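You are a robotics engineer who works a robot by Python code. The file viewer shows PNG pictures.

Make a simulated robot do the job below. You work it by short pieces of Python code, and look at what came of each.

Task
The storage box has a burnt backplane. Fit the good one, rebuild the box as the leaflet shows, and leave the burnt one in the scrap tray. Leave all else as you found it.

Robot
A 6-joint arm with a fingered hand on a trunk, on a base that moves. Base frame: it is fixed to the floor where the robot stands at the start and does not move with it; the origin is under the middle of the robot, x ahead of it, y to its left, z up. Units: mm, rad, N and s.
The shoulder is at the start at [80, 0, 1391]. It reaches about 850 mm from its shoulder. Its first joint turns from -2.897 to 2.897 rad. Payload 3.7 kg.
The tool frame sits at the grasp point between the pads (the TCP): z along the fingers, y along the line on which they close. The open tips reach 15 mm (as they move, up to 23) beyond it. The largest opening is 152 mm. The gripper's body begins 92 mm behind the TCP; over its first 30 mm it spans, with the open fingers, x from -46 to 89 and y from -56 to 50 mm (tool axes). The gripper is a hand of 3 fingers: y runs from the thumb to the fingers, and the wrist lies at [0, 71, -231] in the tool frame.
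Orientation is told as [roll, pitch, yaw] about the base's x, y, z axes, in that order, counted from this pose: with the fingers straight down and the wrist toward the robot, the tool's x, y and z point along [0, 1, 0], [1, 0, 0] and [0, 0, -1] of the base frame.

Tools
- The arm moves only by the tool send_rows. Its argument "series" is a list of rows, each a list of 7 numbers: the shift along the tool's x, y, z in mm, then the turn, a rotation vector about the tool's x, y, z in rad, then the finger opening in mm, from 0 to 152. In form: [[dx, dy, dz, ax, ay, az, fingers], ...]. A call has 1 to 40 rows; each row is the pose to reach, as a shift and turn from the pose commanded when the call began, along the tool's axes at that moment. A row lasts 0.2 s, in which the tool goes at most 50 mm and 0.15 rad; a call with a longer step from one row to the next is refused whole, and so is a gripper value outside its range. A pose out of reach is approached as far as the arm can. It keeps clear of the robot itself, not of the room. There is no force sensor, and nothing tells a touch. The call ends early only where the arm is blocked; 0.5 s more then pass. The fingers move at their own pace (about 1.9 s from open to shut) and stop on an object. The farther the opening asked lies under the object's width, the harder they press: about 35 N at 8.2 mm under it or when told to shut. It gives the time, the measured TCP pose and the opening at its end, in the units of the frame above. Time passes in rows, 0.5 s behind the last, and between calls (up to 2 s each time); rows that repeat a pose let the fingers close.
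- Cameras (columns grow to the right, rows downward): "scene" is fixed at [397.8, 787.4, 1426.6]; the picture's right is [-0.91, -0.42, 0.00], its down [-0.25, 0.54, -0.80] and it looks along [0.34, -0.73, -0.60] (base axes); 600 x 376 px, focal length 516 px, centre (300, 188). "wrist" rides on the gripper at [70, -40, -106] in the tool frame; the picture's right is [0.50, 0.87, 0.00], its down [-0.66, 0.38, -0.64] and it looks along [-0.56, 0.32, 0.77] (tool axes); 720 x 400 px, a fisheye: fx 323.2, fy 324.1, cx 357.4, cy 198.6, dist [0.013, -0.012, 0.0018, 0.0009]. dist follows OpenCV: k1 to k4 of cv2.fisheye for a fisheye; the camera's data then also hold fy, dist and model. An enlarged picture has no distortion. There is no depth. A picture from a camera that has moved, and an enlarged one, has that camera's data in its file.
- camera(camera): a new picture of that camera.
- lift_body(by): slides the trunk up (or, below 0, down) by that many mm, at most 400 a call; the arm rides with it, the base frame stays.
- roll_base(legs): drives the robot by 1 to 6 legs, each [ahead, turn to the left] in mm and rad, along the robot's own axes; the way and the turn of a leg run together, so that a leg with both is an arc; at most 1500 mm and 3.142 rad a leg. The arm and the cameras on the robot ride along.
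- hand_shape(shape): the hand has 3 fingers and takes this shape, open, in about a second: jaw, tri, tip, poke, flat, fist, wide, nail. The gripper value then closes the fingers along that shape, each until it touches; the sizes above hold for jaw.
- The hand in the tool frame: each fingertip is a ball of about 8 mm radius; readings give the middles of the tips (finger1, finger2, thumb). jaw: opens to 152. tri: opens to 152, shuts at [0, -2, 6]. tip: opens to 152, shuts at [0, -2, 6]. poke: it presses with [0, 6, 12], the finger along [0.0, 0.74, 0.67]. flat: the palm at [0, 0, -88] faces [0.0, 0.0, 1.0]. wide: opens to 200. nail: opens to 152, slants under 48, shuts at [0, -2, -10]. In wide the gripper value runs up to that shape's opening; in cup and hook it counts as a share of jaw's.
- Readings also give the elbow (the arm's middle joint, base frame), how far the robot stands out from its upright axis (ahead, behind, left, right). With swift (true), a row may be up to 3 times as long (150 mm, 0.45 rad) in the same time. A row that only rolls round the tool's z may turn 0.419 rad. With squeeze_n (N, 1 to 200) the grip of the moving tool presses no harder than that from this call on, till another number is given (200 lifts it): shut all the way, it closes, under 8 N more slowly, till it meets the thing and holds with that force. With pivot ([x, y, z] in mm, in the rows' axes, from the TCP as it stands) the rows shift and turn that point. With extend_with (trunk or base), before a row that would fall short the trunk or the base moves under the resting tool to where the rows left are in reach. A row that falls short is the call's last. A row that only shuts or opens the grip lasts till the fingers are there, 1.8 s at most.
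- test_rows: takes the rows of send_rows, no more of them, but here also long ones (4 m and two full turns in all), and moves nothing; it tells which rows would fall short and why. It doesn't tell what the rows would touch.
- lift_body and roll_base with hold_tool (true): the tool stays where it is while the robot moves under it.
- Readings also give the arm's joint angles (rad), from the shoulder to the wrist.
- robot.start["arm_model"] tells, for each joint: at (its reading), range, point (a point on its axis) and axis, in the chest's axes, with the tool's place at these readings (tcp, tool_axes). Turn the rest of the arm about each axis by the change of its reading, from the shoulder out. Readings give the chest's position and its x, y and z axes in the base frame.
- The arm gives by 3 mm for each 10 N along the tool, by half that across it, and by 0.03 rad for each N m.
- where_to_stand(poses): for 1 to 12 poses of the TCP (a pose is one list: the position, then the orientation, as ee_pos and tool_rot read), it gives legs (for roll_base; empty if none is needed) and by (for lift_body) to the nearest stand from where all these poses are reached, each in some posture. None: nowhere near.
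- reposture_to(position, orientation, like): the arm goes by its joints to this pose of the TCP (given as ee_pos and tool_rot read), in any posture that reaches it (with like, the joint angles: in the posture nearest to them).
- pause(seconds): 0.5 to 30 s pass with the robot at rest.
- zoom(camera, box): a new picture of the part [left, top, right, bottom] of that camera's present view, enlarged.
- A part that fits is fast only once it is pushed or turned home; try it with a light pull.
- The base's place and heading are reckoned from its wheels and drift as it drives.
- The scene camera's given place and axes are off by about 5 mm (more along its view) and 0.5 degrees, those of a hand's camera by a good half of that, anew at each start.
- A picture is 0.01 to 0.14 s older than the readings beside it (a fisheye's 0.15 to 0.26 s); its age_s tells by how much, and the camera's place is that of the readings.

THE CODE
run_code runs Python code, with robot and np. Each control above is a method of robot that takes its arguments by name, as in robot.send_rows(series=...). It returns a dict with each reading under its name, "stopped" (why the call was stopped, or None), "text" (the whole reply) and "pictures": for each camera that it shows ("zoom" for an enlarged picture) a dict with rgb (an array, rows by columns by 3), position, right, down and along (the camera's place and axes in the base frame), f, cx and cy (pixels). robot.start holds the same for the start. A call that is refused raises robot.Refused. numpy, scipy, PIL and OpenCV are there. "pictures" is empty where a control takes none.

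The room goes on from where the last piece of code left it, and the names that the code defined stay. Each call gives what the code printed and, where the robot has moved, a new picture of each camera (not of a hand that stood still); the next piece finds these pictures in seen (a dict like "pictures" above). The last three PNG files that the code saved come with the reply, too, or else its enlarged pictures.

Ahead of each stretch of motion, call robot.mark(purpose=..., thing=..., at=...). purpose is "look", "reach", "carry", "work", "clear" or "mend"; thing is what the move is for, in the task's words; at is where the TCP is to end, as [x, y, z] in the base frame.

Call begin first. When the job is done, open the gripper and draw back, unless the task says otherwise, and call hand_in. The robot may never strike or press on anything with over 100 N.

Request:
begin()

```text
The code runs in /workdir/runs/start0.
t: 0.0
ee_pos: [432.3, 415.6, 1030.4]
tool_rot: [0.001, 0.0, -0.001]
finger_gap: 151.9
shape: jaw
fingertips: [[72.8, 42.3, 5.9], [-72.8, 41.2, 6.1], [-0.5, -84.4, 6.3]]
joint angles: [-0.777, 1.222, 0.0, 0.307, 0.522, -2.011, 0.885]
elbow: [318.1, 231.1, 1308.1]
trunk travel left (down, up): [-752.0, 88.0]
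robot x, y, heading: [2.4, -0.2, 0.003]
stands out: [565.0, 268.0, 511.0, 304.0]
chest position: [-0.6, 0.4, 1391.9]
chest axes: [[1.0, 0.0, 0.0], [0.0, 1.0, -0.0002], [0.0, 0.0002, 1.0]]
at 0 s; pictures: scene, wrist
```

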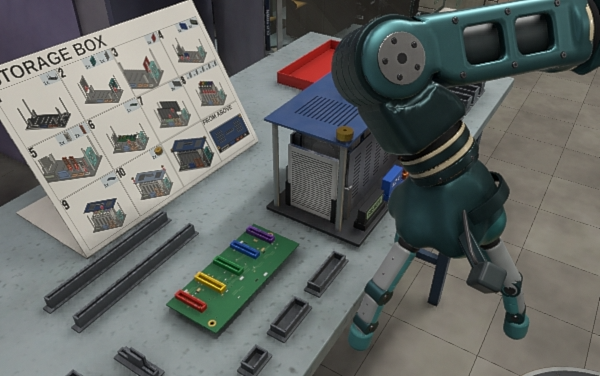

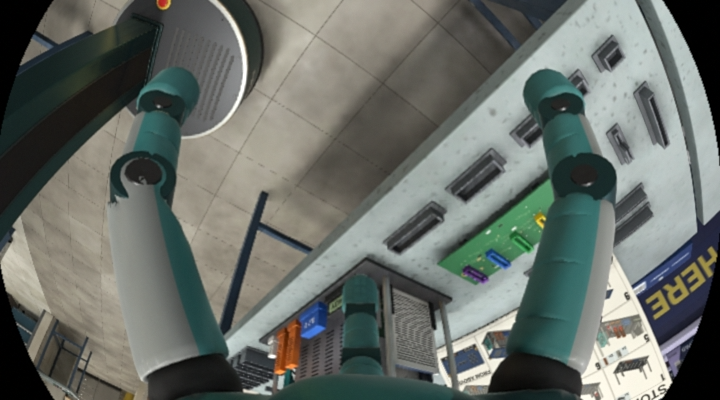

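```python
import numpy as np
from PIL import Image
print(robot.start.keys())
print(robot.start['arm_model'])
for k,v in robot.start['pictures'].items():
    print(k,{a:b for a,b in v.items() if a!='rgb'})
z=robot.zoom(camera='scene',box=[0,0,270,260])
print({a:b for a,b in z['pictures']['zoom'].items() if a!='rgb'}, z['pictures']['zoom']['rgb'].shape)
```

```text
dict_keys(['stopped', 'text', 't', 'ee_pos', 'tool_rot', 'finger_gap', 'shape', 'fingertips', 'joint angles', 'elbow', 'trunk travel left (down, up)', 'robot x, y, heading', 'stands out', 'chest position', 'chest axes', 'pictures', 'arm_model'])
{'at': [-0.77667, 1.22156, 0.0, 0.30648, 0.52116, -2.0101, 0.88471], 'range': [[-2.86234, 2.86234], [-1.15192, 2.16421], [0.0, 0.0], [0.03491, 2.56563], [-2.86234, 2.86234], [-2.00713, 0.95993], [-3.00197, 3.00197]], 'point': [[80.0, -0.2, 98.3], [80.0, -0.2, 0.1], [148.6, 67.2, -35.0], [317.3, 233.0, -83.7], [375.9, 290.6, -122.3], [502.7, 415.2, -129.9], [457.7, 415.2, -183.5]], 'axis': [[0.0, 0.0002, -1.0], [0.7009, -0.7133, -0.0001], [0.0, 0.0, 0.0], [0.7009, -0.7133, -0.0001], [0.7126, 0.7003, -0.0426], [0.5927, -0.6334, -0.4975], [-0.6427, 0.0002, -0.7661]], 'slides': [False, False, False, False, False, False, False], 'tcp': [432.0, 415.2, -360.5], 'tool_axes': [[0.0001, 1.0, 0.0002], [1.0, -0.0001, 0.0001], [0.0001, 0.0002, -1.0]]}
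scene {'position': array([ 397.8,  787.4, 1426.6]), 'right': array([-0.906 , -0.4233,  0.    ]), 'down': array([-0.2534,  0.5422, -0.8011]), 'along': array([ 0.3391, -0.7258, -0.5985]), 'f': 516.5, 'cx': 300.0, 'cy': 188.0, 'age_s': 0.117}
wrist {'position': array([ 390.5,  485.8, 1136.4]), 'right': array([ 8.659e-01,  5.002e-01, -4.000e-04]), 'down': array([ 0.3827, -0.6617,  0.6446]), 'along': array([ 0.3222, -0.5583, -0.7644]), 'f': 323.2, 'cx': 357.4, 'cy': 198.6, 'fy': 324.1, 'dist': array([ 0.013 , -0.012 ,  0.0018,  0.0009]), 'model': 'fisheye', 'age_s': 0.202}
{'position': array([ 397.8,  787.4, 1426.6]), 'right': array([-0.906 , -0.4233,  0.    ]), 'down': array([-0.2534,  0.5422, -0.8011]), 'along': array([ 0.3391, -0.7258, -0.5985]), 'f': 747.0, 'cx': 433.8, 'cy': 271.9, 'age_s': 0.117} (376, 600, 3)
at 0 s; pictures: 002_zoom.png
```

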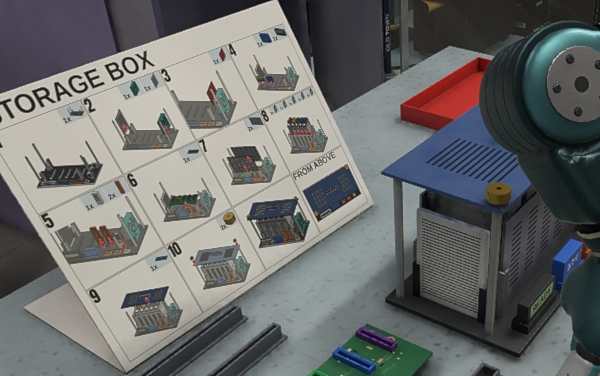

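```python
def Z(cam,box):
    return robot.zoom(camera=cam,box=list(map(int,box)))['pictures']['zoom']
def zc(cam,cx,cy,w=100):
    h=w*(376/600 if cam=='scene' else 400/720)
    return robot.zoom(camera=cam,box=[cx-w/2,cy-h/2,cx+w/2,cy+h/2])['pictures']['zoom']
def grid(ims,n,name,scale=1):
    ims=[i['rgb'] if isinstance(i,dict) else i for i in ims]
    h,w=ims[0].shape[:2]
    rows=(len(ims)+n-1)//n
    G=np.zeros((rows*h,n*w,3),np.uint8)
    for k,i in enumerate(ims):
        G[k//n*h:k//n*h+i.shape[0],k%n*w:k%n*w+i.shape[1]]=i
    im=Image.fromarray(G)
    if scale!=1: im=im.resize((int(im.width*scale),int(im.height*scale)),Image.LANCZOS)
    im.save(name)
pts=[(50,105),(100,82),(145,66),(188,48),(68,156),(126,134),(173,112),(212,86),(102,210),(153,180),(193,151),(228,130)]
ims=[zc('scene',x,y,100) for x,y in pts]
grid(ims[:4],2,'a.png',1.3);grid(ims[4:8],2,'b.png',1.3);grid(ims[8:],2,'c.png',1.3)
```

```text
at 0 s; pictures: a.png, b.png, c.png
```

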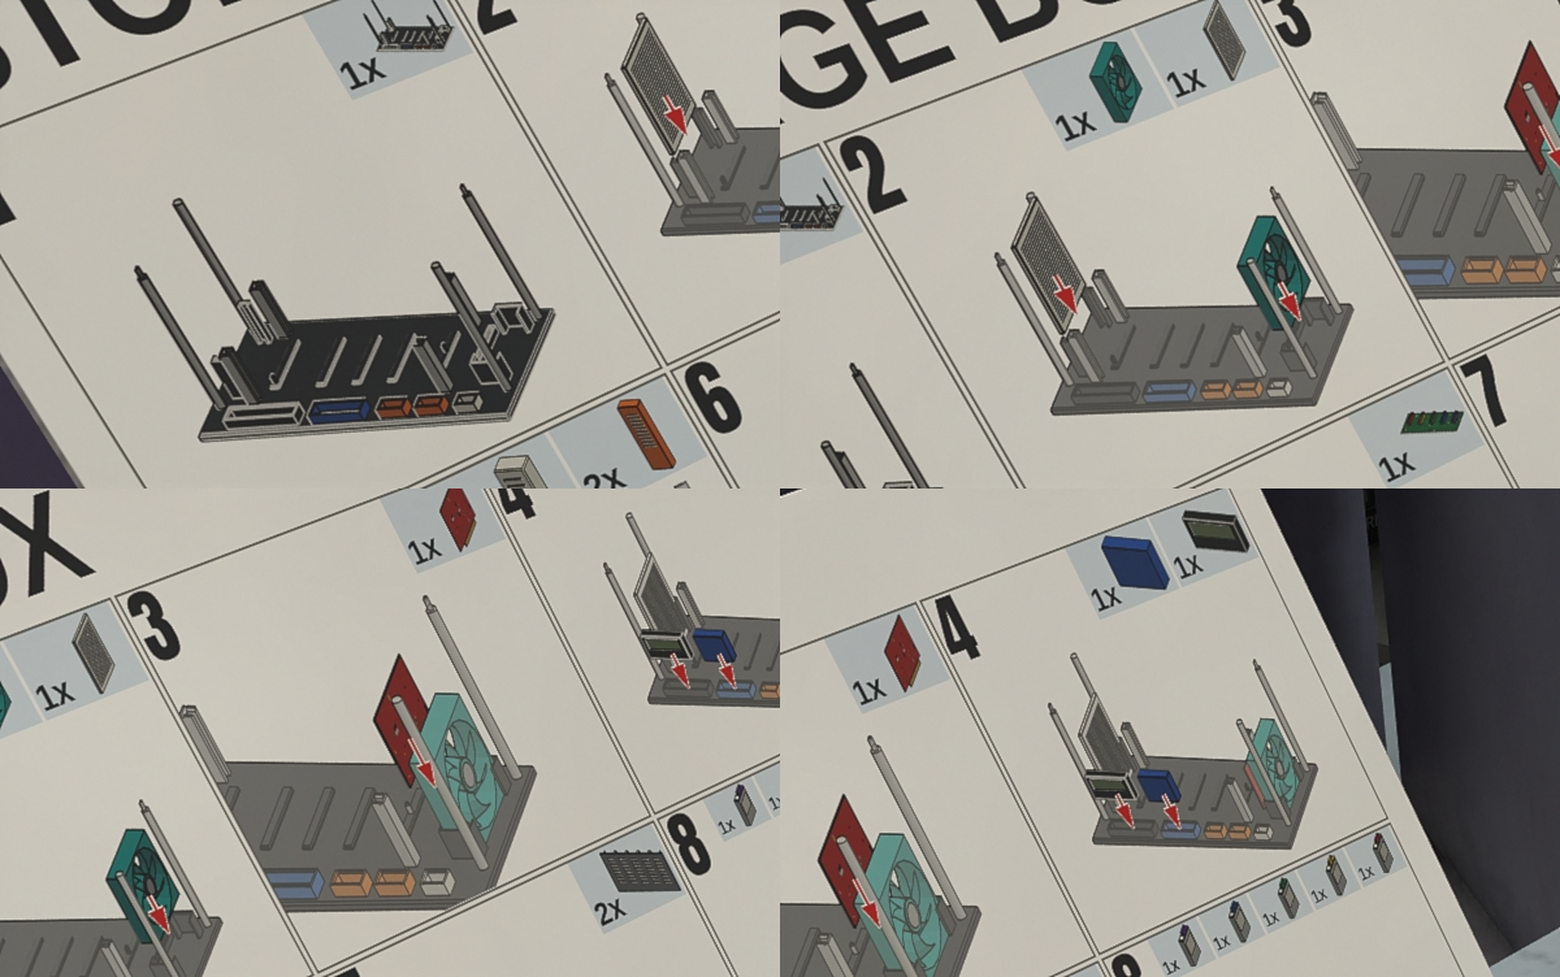

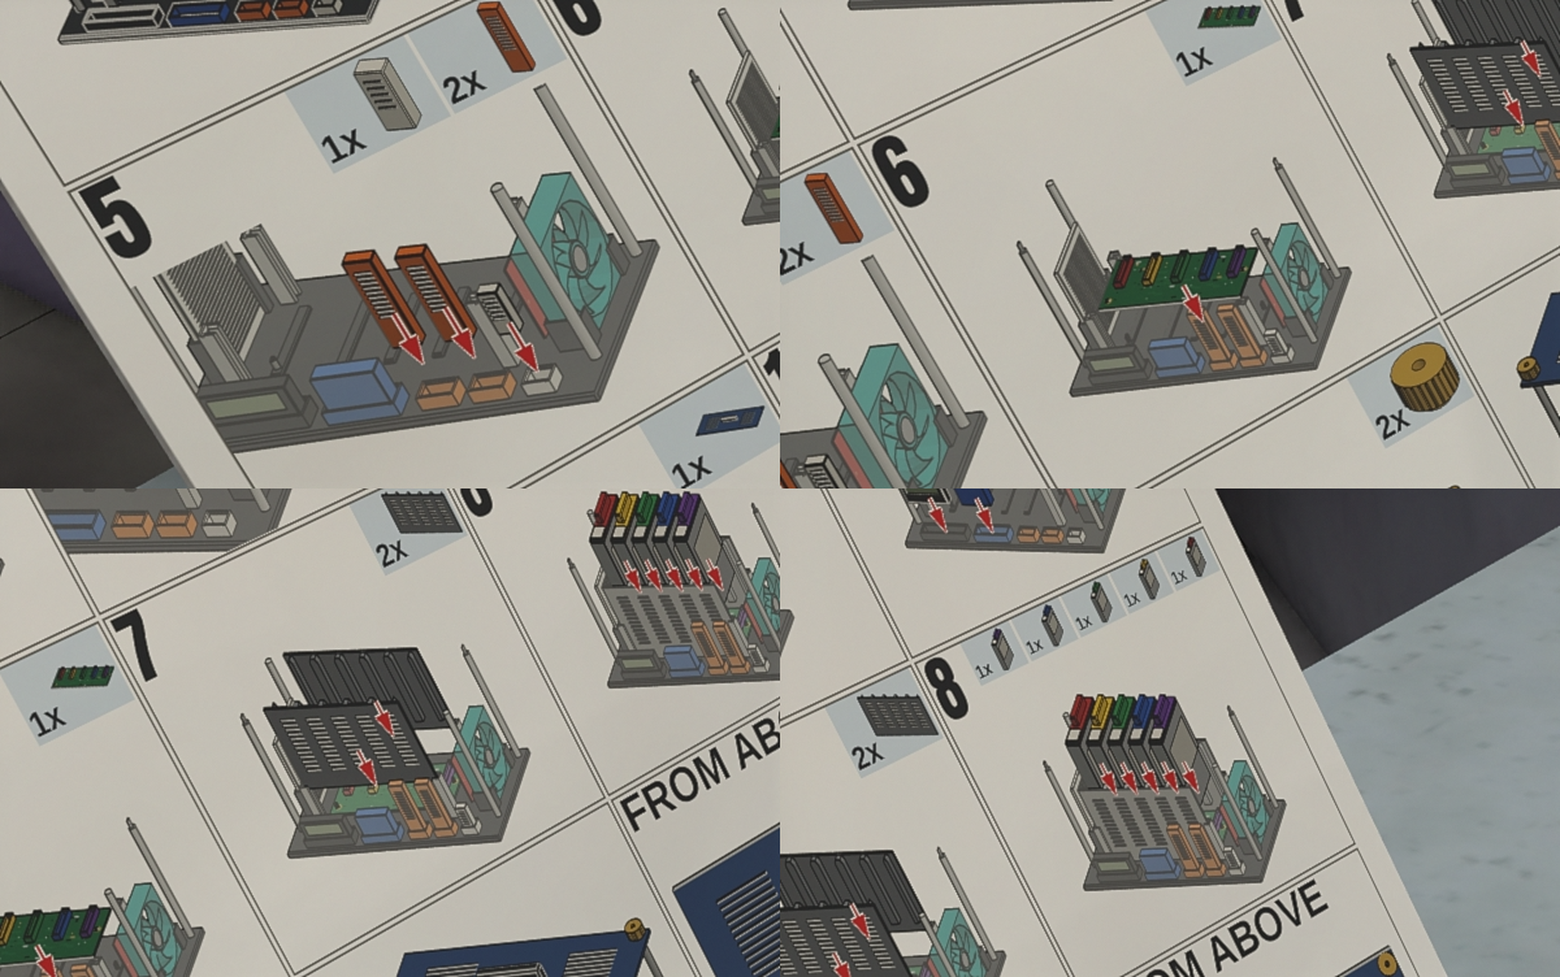

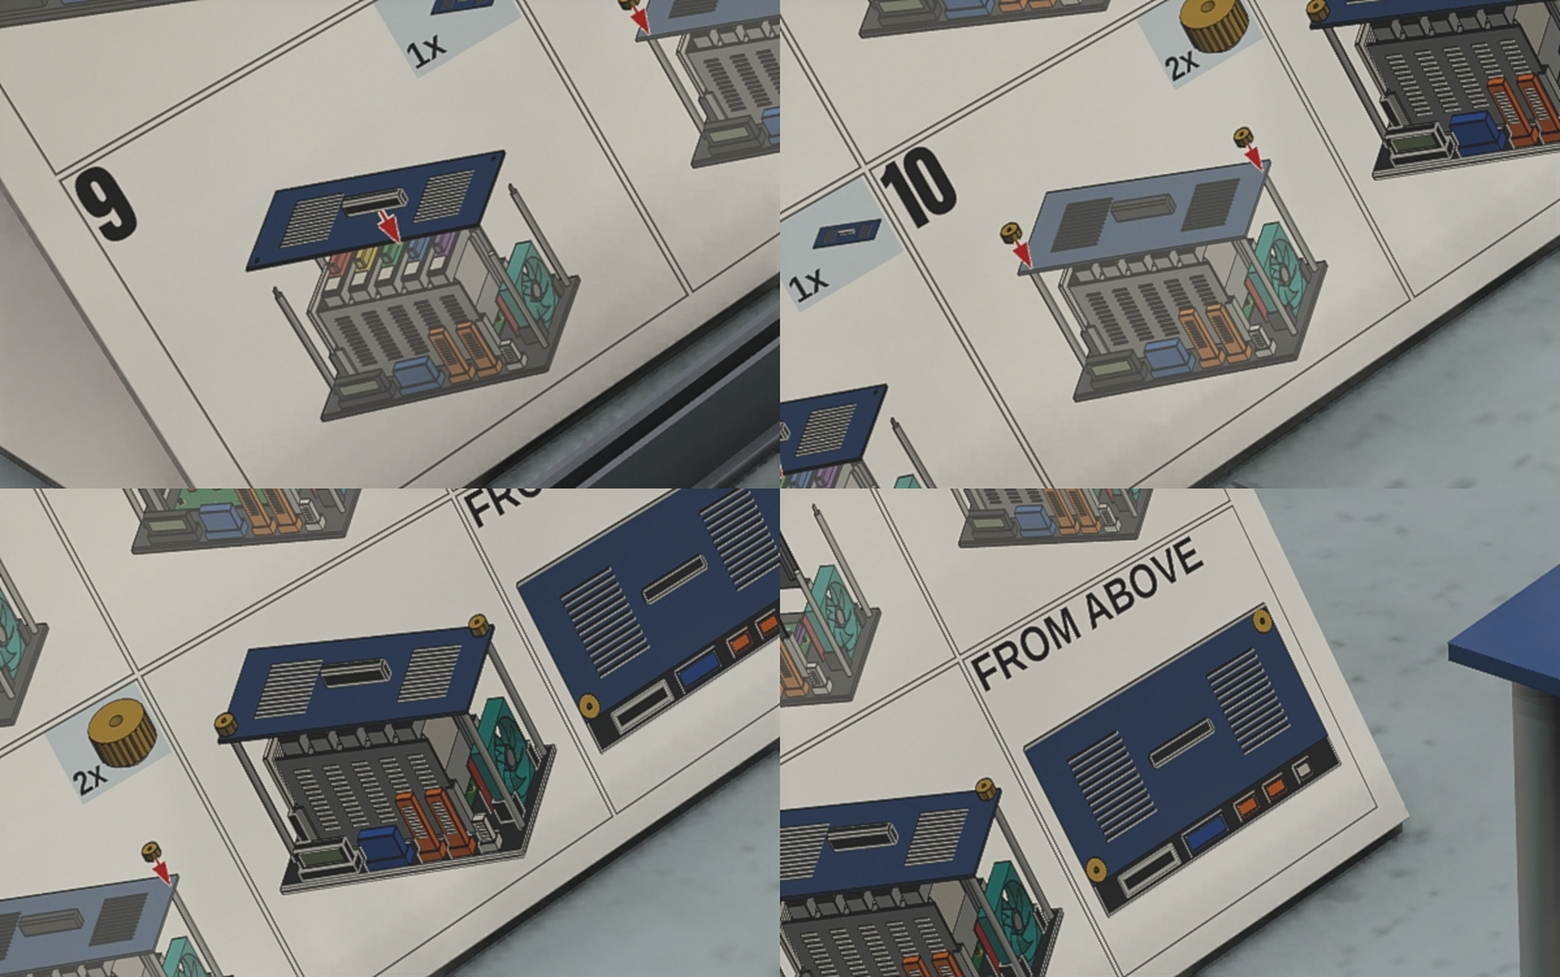

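```python
ims=[zc('scene',x,y,w) for x,y,w in [(330,170,200),(235,275,180),(120,270,180),(130,340,120),(290,315,140),(460,95,110)]]
grid(ims[:4],2,'a.png',1.3);grid(ims[4:],2,'b.png',1.3)
ims=[zc('wrist',x,y,w) for x,y,w in [(340,330,240),(500,200,240),(620,120,240),(270,360,120)]]
grid(ims,2,'c.png',1.1)
```

```text
Traceback (most recent call last):
  File "code3", line 1, in <module>
    ims=[zc('scene',x,y,w) for x,y,w in [(330,170,200),(235,275,180),(120,270,180),(130,340,120),(290,315,140),(460,95,110)]]
         ~~^^^^^^^^^^^^^^^
  File "code2", line 5, in zc
    return robot.zoom(camera=cam,box=[cx-w/2,cy-h/2,cx+w/2,cy+h/2])['pictures']['zoom']
           ~~~~~~~~~~^^^^^^^^^^^^^^^^^^^^^^^^^^^^^^^^^^^^^^^^^^^^^^
Refused: 377.6 is not a number from 0 to 376
at 0 s; pictures: 015_zoom.png, 016_zoom.png, 017_zoom.png
```

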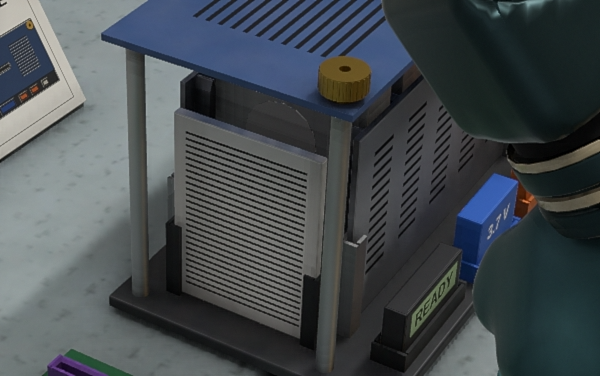

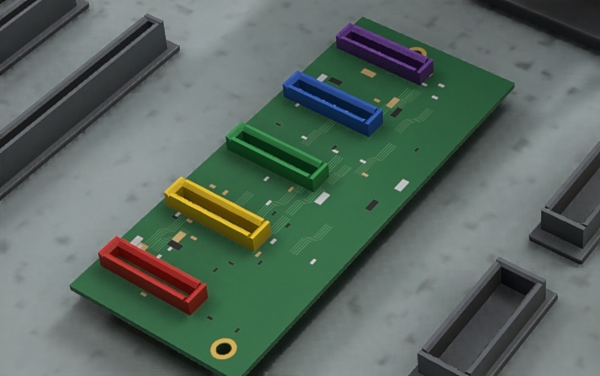

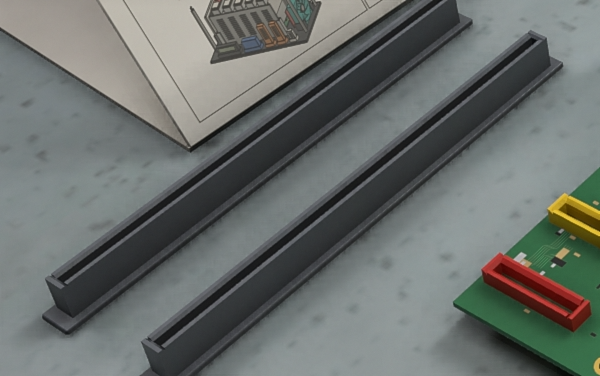

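```python
def zc(cam,cx,cy,w=100):
    W,H=(600,376) if cam=='scene' else (720,400)
    h=w*H/W
    cx=min(max(cx,w/2),W-w/2);cy=min(max(cy,h/2),H-h/2)
    return robot.zoom(camera=cam,box=[max(0,cx-w/2),max(0,cy-h/2),min(W,cx+w/2),min(H,cy+h/2)])['pictures']['zoom']
ims=[zc('scene',x,y,w) for x,y,w in [(130,340,140),(290,315,160),(460,95,110),(310,70,110)]]
grid(ims[:4],2,'a.png',1.3)
ims=[zc('wrist',x,y,w) for x,y,w in [(340,330,240),(500,200,240),(620,120,240),(270,360,120)]]
grid(ims,2,'c.png',1.1)
```

```text
at 0 s; pictures: a.png, c.png
```

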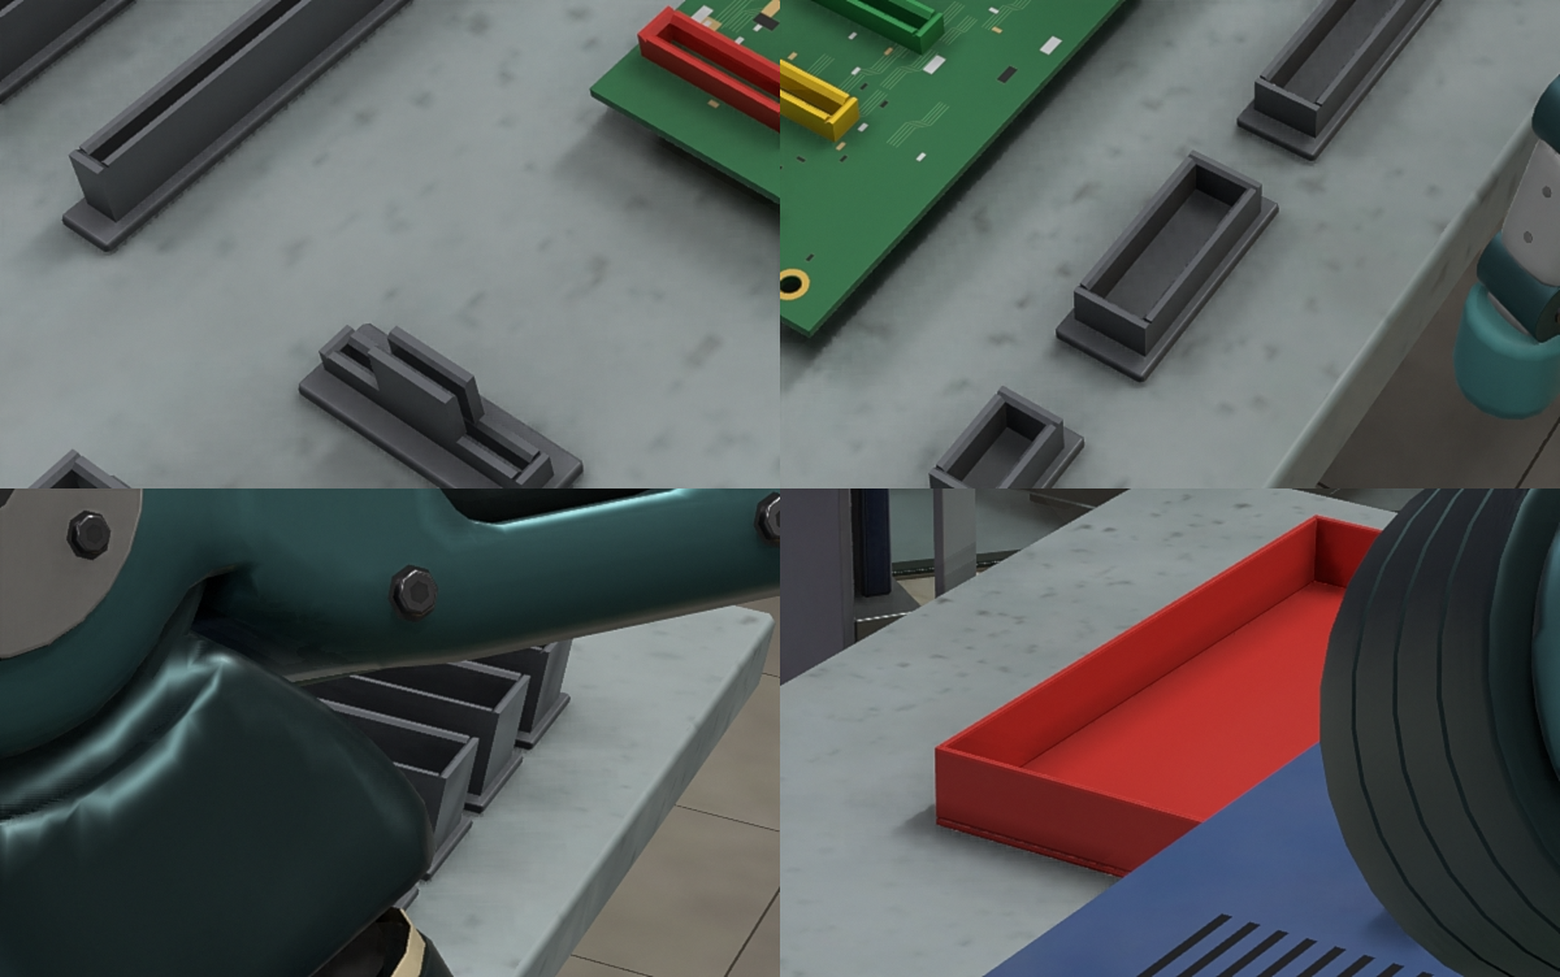

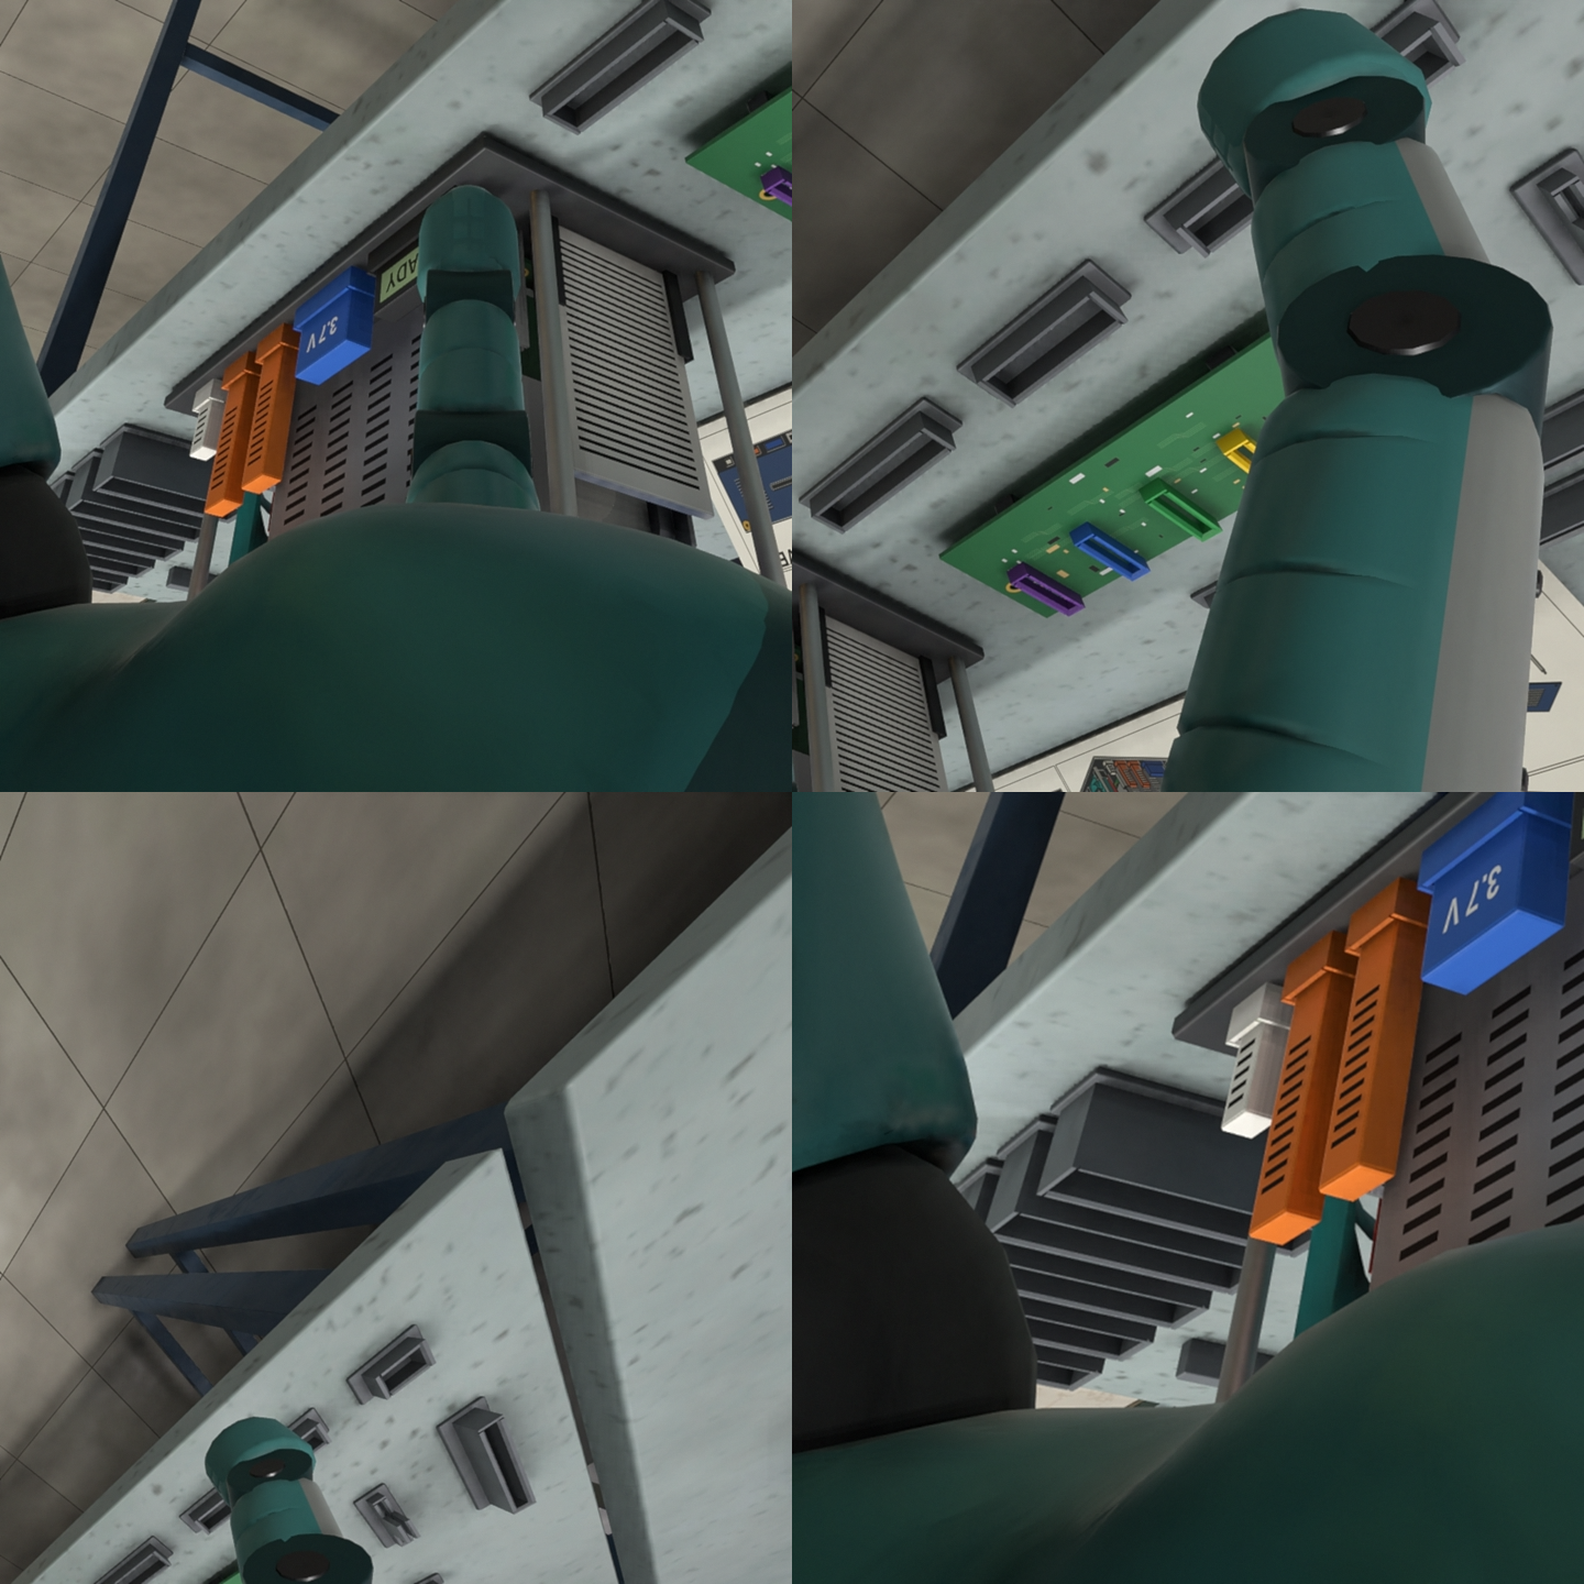

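```python
import cv2
from scipy.spatial.transform import Rotation as Rot
from PIL import ImageDraw
def camR(p): return np.array([p['right'],p['down'],p['along']],float)
def ray(p,u,v):
    if p.get('model')=='fisheye':
        K=np.array([[p['f'],0,p['cx']],[0,p['fy'],p['cy']],[0,0,1.]])
        x=(u-p['cx'])/p['f'];y=(v-p['cy'])/p['fy'];td=np.hypot(x,y);t=td;k=p['dist']
        for _ in range(20): t=td/(1+k[0]*t**2+k[1]*t**4+k[2]*t**6+k[3]*t**8)
        d=np.array([np.sin(t)*x/td,np.sin(t)*y/td,np.cos(t)])
    else:
        d=np.array([(u-p['cx'])/p['f'],(v-p['cy'])/p.get('fy',p['f']),1.])
    d=camR(p).T@d
    return np.array(p['position'],float),d/np.linalg.norm(d)
def proj(p,X):
    X=np.atleast_2d(np.array(X,float)); c=(X-np.array(p['position']))@camR(p).T
    if p.get('model')=='fisheye':
        r=np.hypot(c[:,0],c[:,1]);t=np.arctan2(r,c[:,2]);k=p['dist']
        td=t*(1+k[0]*t**2+k[1]*t**4+k[2]*t**6+k[3]*t**8)
        uv=np.stack([p['cx']+p['f']*td*c[:,0]/r,p['cy']+p['fy']*td*c[:,1]/r],1)
    else:
        uv=np.stack([p['cx']+p['f']*c[:,0]/c[:,2],p['cy']+p.get('fy',p['f'])*c[:,1]/c[:,2]],1)
    return uv if len(uv)>1 else uv[0]
def onz(p,u,v,z):
    o,d=ray(p,u,v); return o+d*(z-o[2])/d[2]
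def onax(p,u,v,ax,val):
    o,d=ray(p,u,v); return o+d*(val-o[ax])/d[ax]
def tri(*obs):
    A=np.zeros((3,3));b=np.zeros(3);rs=[]
    for p,u,v in obs:
        o,d=ray(p,u,v);M=np.eye(3)-np.outer(d,d);A+=M;b+=M@o;rs.append((o,M))
    X=np.linalg.solve(A,b)
    return X.round(1),[round(float(np.linalg.norm(M@(X-o))),1) for o,M in rs]
def show(p,name,pts=None,lines=None,scale=1,gridstep=0):
    im=Image.fromarray(p['rgb'])
    if scale!=1: im=im.resize((int(im.width*scale),int(im.height*scale)),Image.LANCZOS)
    d=ImageDraw.Draw(im)
    if pts is not None:
        for X in pts:
            u,v=proj(p,X)*scale; d.line([u-5,v,u+5,v],fill=(255,0,255));d.line([u,v-5,u,v+5],fill=(255,0,255))
    if lines is not None:
        for L in lines:
            L=np.array(L,float)
            uv=proj(p,L)*scale; d.line([tuple(a) for a in uv],fill=(0,255,255))
    if name: im.save(name)
    return np.array(im)
np.set_printoptions(suppress=True,precision=2,linewidth=150)
s1=zc('scene',300,260,160); w1=zc('wrist',430,260,160)
print({a:b for a,b in w1.items() if a!='rgb'})
show(s1,'a.png',scale=2);show(w1,'b.png',scale=1.5)
```

```text
{'position': array([ 390.5,  485.8, 1136.4]), 'right': array([ 0.87,  0.5 , -0.  ]), 'down': array([ 0.38, -0.66,  0.64]), 'along': array([ 0.32, -0.56, -0.76]), 'f': 1300.7, 'cx': 30.7, 'cy': 87.3, 'age_s': 0.202}
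at 0 s; pictures: a.png, b.png
```

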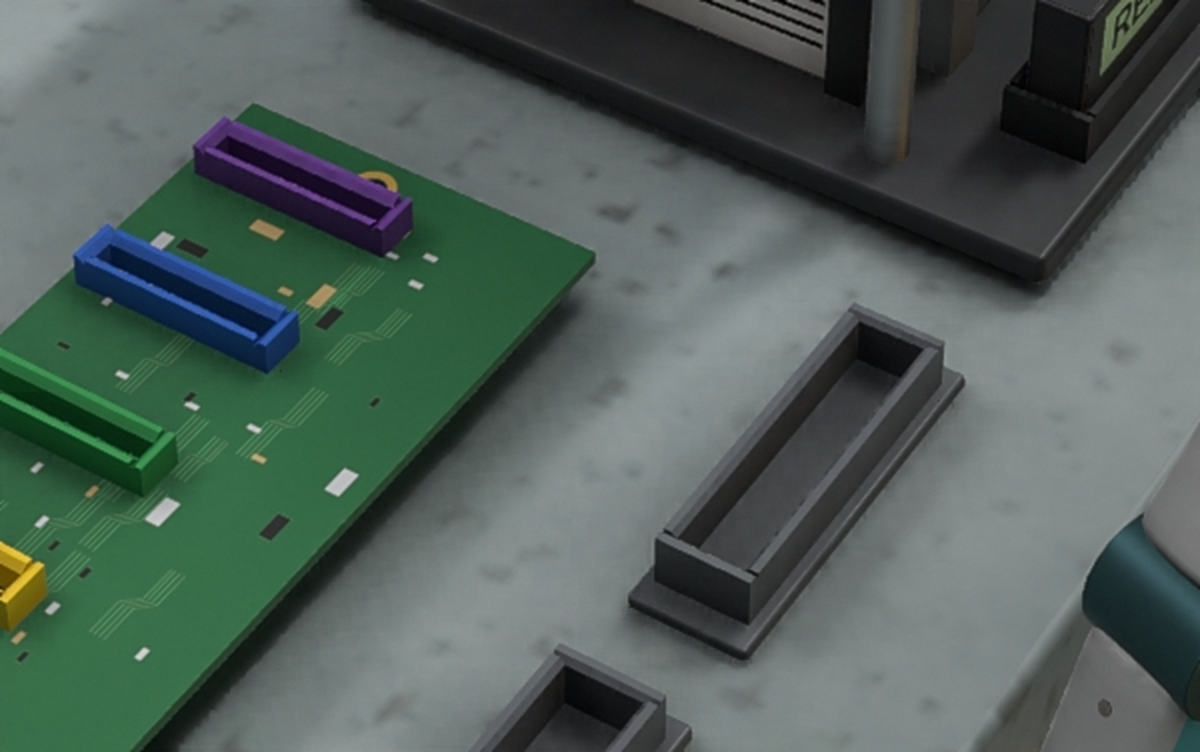

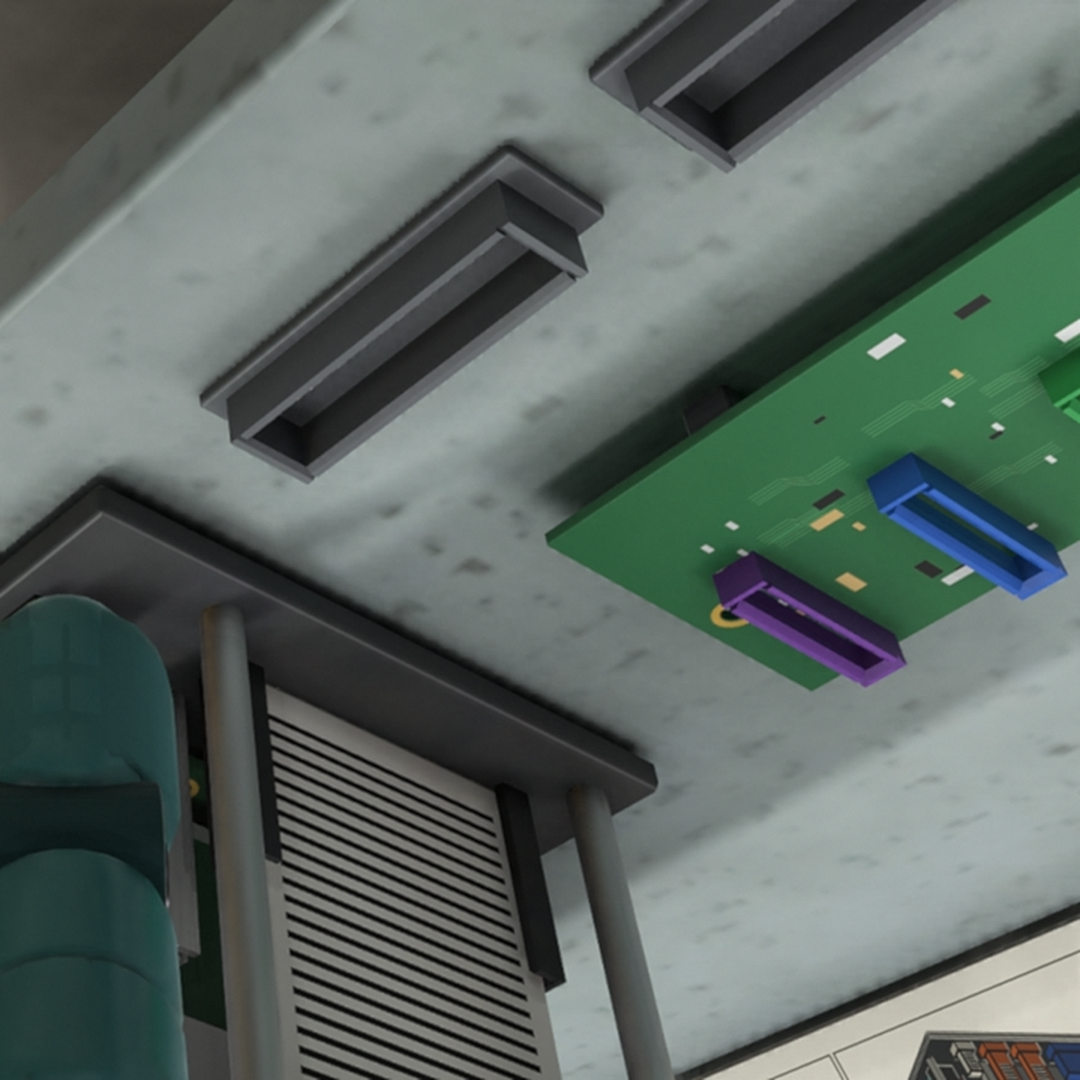

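```python
def T2(a,b): return tri((s1,a[0]/2,a[1]/2),(w1,b[0]/1.5,b[1]/1.5))
print('board corner near',T2((595,254),(547,542)))
print('board corner far',T2((254,103),(813,689)))
print('white chip',T2((341,482),(886,346)))
print('black chip',T2((275,527),(972,306)))
print('tan chip',T2((266,230),(851,581)))
print('holder base corner',T2((965,379),(201,402)))
print('holder base corner',T2((746,654),(507,148)))
print('holder base corner',T2((629,601),(604,211)))
print('plate corner top',T2((1043,260),(102,512)))
print('speck',T2((617,212),(472,565)),T2((1123,352),(33,415)))
```

```text
board corner near (array([650. , 249.8, 875. ]), [0.5, 0.5])
board corner far (array([737.3, 238.5, 875.6]), [0.3, 0.3])
white chip (array([667. , 330.1, 875.8]), [0.5, 0.5])
black chip (array([672.7, 346.2, 876.1]), [0.4, 0.4])
tan chip (array([715.4, 272.6, 875.3]), [0.5, 0.5])
holder base corner (array([572. , 236.7, 860. ]), [0.7, 0.7])
holder base corner (array([583.9, 323.2, 859.1]), [0.4, 0.4])
holder base corner (array([609.8, 320.3, 859.2]), [0.6, 0.6])
plate corner top (array([566.9, 205. , 868.8]), [0.9, 0.9])
speck (array([660.5, 216.1, 854.9]), [0.4, 0.4]) (array([546.2, 210.8, 855.3]), [0.6, 0.6])
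at 0 s; pictures: none, as the robot has not moved
```

```python
def mosaic(cam='scene',n=4):
    W,H=600,376
    tiles=[]
    for j in range(n):
        for i in range(n):
            tiles.append(robot.zoom(camera=cam,box=[i*W/n,j*H/n,(i+1)*W/n,(j+1)*H/n])['pictures']['zoom'])
    return tiles
def ortho(pics,z,xr,yr,res=1.0,name=None,gridstep=50,draw=True):
    # top view: up = +x, left = +y
    xs=np.arange(xr[1],xr[0],-res);ys=np.arange(yr[1],yr[0],-res)
    Y,X=np.meshgrid(ys,xs)
    P=np.stack([X.ravel(),Y.ravel(),np.full(X.size,z)],1)
    out=np.zeros(X.shape+(3,),np.uint8)
    for p in pics:
        uv=proj(p,P).astype(np.float32)-0.5;h,w=p['rgb'].shape[:2]
        dep=(P-p['position'])@p['along']
        m=((uv[:,0]>=-0.5)&(uv[:,0]<=w-0.5)&(uv[:,1]>=-0.5)&(uv[:,1]<=h-0.5)&(dep>0)).reshape(X.shape)
        r=cv2.remap(p['rgb'],uv[:,0].reshape(X.shape),uv[:,1].reshape(X.shape),cv2.INTER_LINEAR,borderMode=cv2.BORDER_REPLICATE)
        out[m]=r[m]
    im=Image.fromarray(out);d=ImageDraw.Draw(im)
    if gridstep:
        for x in np.arange(np.ceil(xr[0]/gridstep)*gridstep,xr[1],gridstep):
            r=(xr[1]-x)/res;d.line([0,r,im.width,r],fill=(255,255,0));d.text((2,r),'%d'%x,fill=(255,255,255))
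        for y in np.arange(np.ceil(yr[0]/gridstep)*gridstep,yr[1],gridstep):
            c=(yr[1]-y)/res;d.line([c,0,c,im.height],fill=(255,255,0));d.text((c+2,2),'%d'%y,fill=(255,255,255))
    if name: im.save(name)
    return im
tiles0=mosaic()
ortho(tiles0,857,(400,1200),(-800,800),1.0,'a.png',100)
w0=robot.start['pictures']['wrist']
ortho([w0],857,(400,1200),(-800,800),1.0,'b.png',100)
```

```text
at 0 s; pictures: a.png, b.png
```

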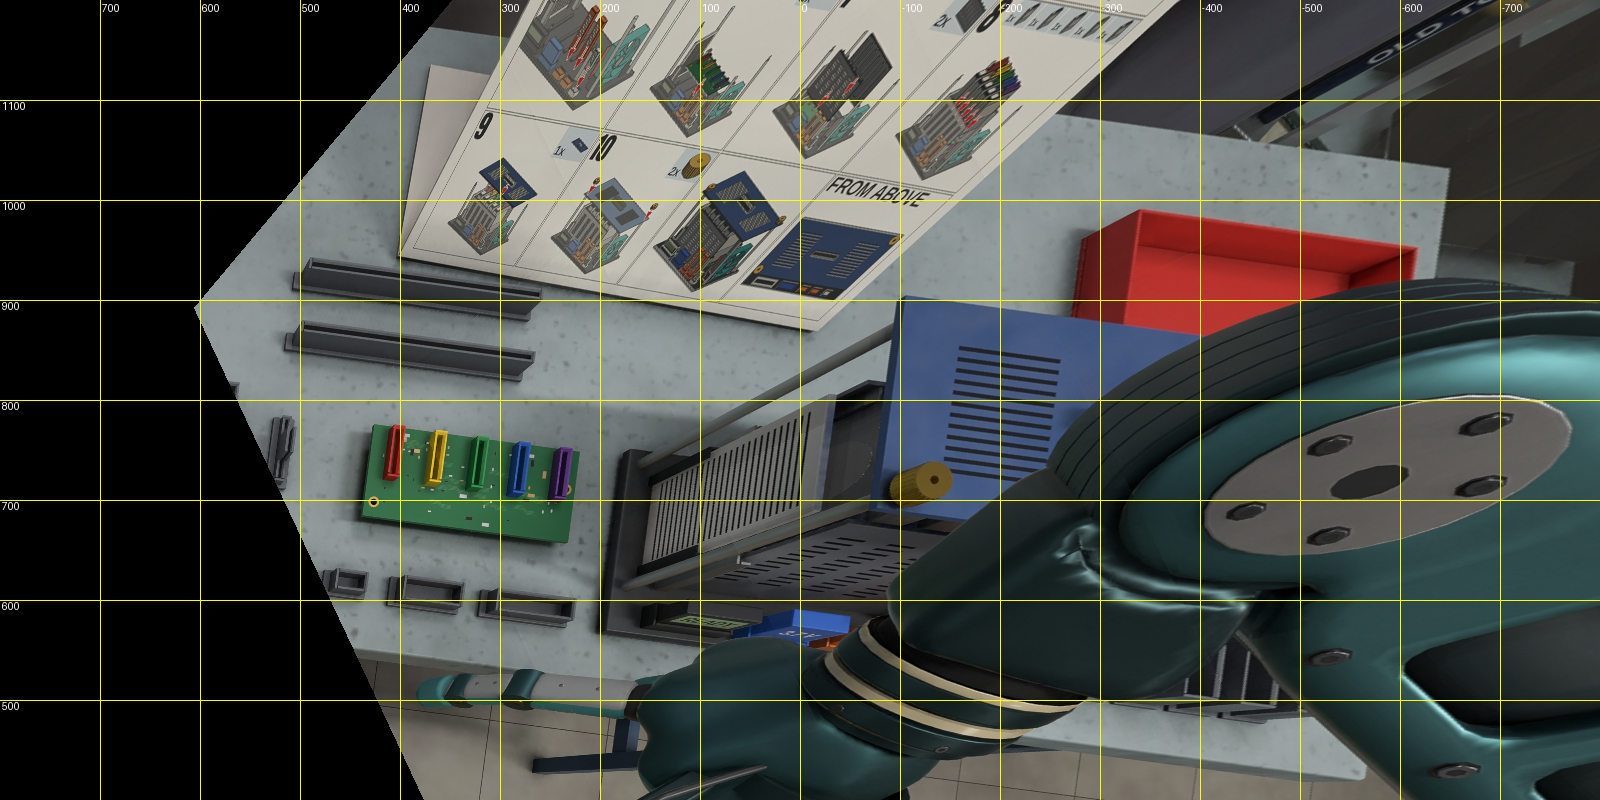

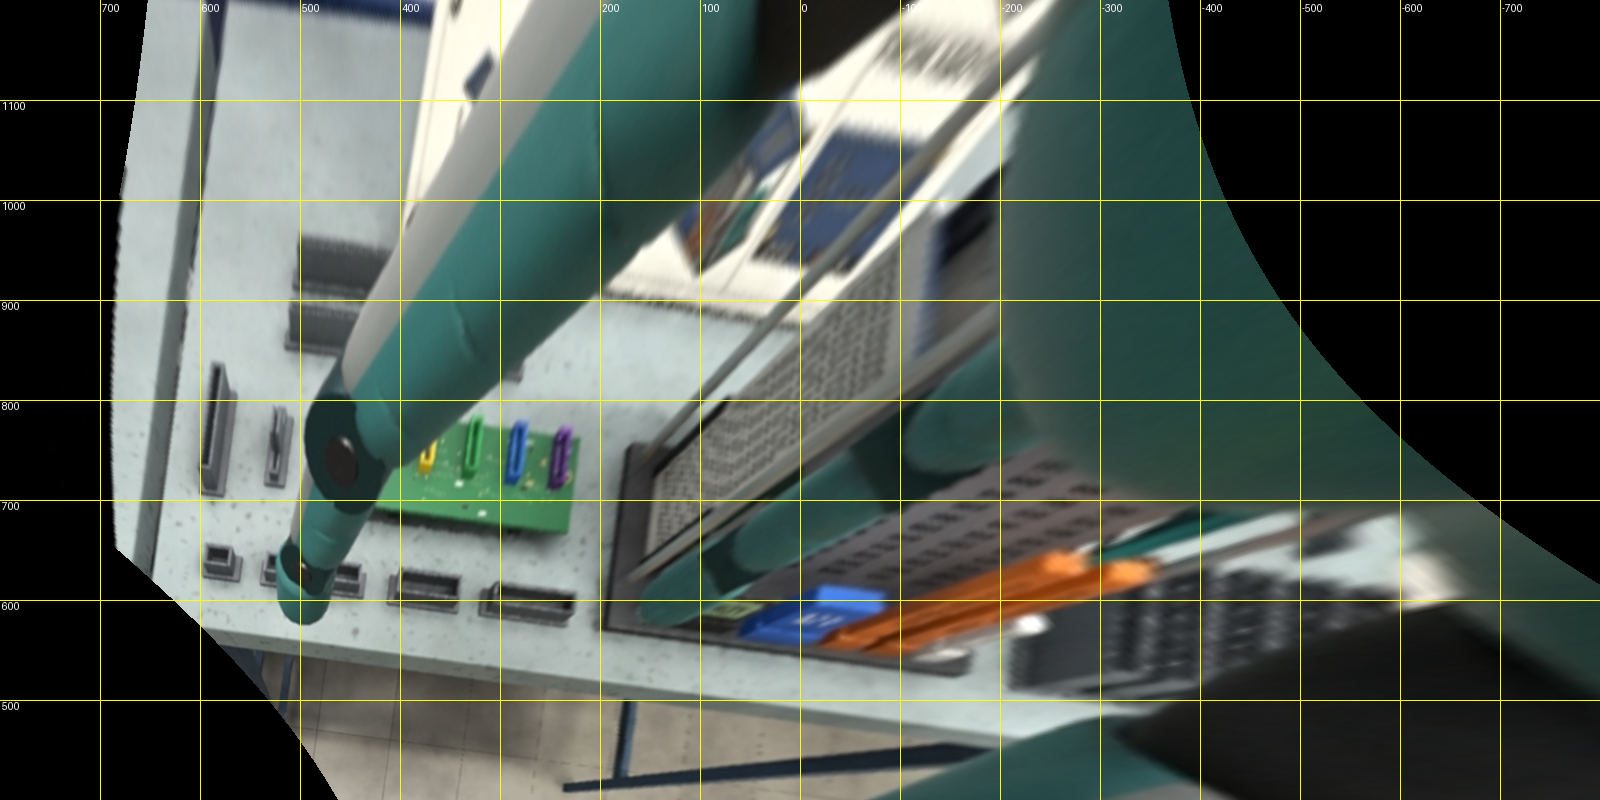

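```python
a=zc('wrist',130,100,300); b=zc('wrist',260,280,240)
show(a,'a.png',scale=1.5);show(b,'b.png',scale=1.5)
wa,wb=a,b
ortho([w0],0,(-500,1200),(-900,900),1.5,'c.png',100)
```

```text
at 0 s; pictures: a.png, b.png, c.png
```

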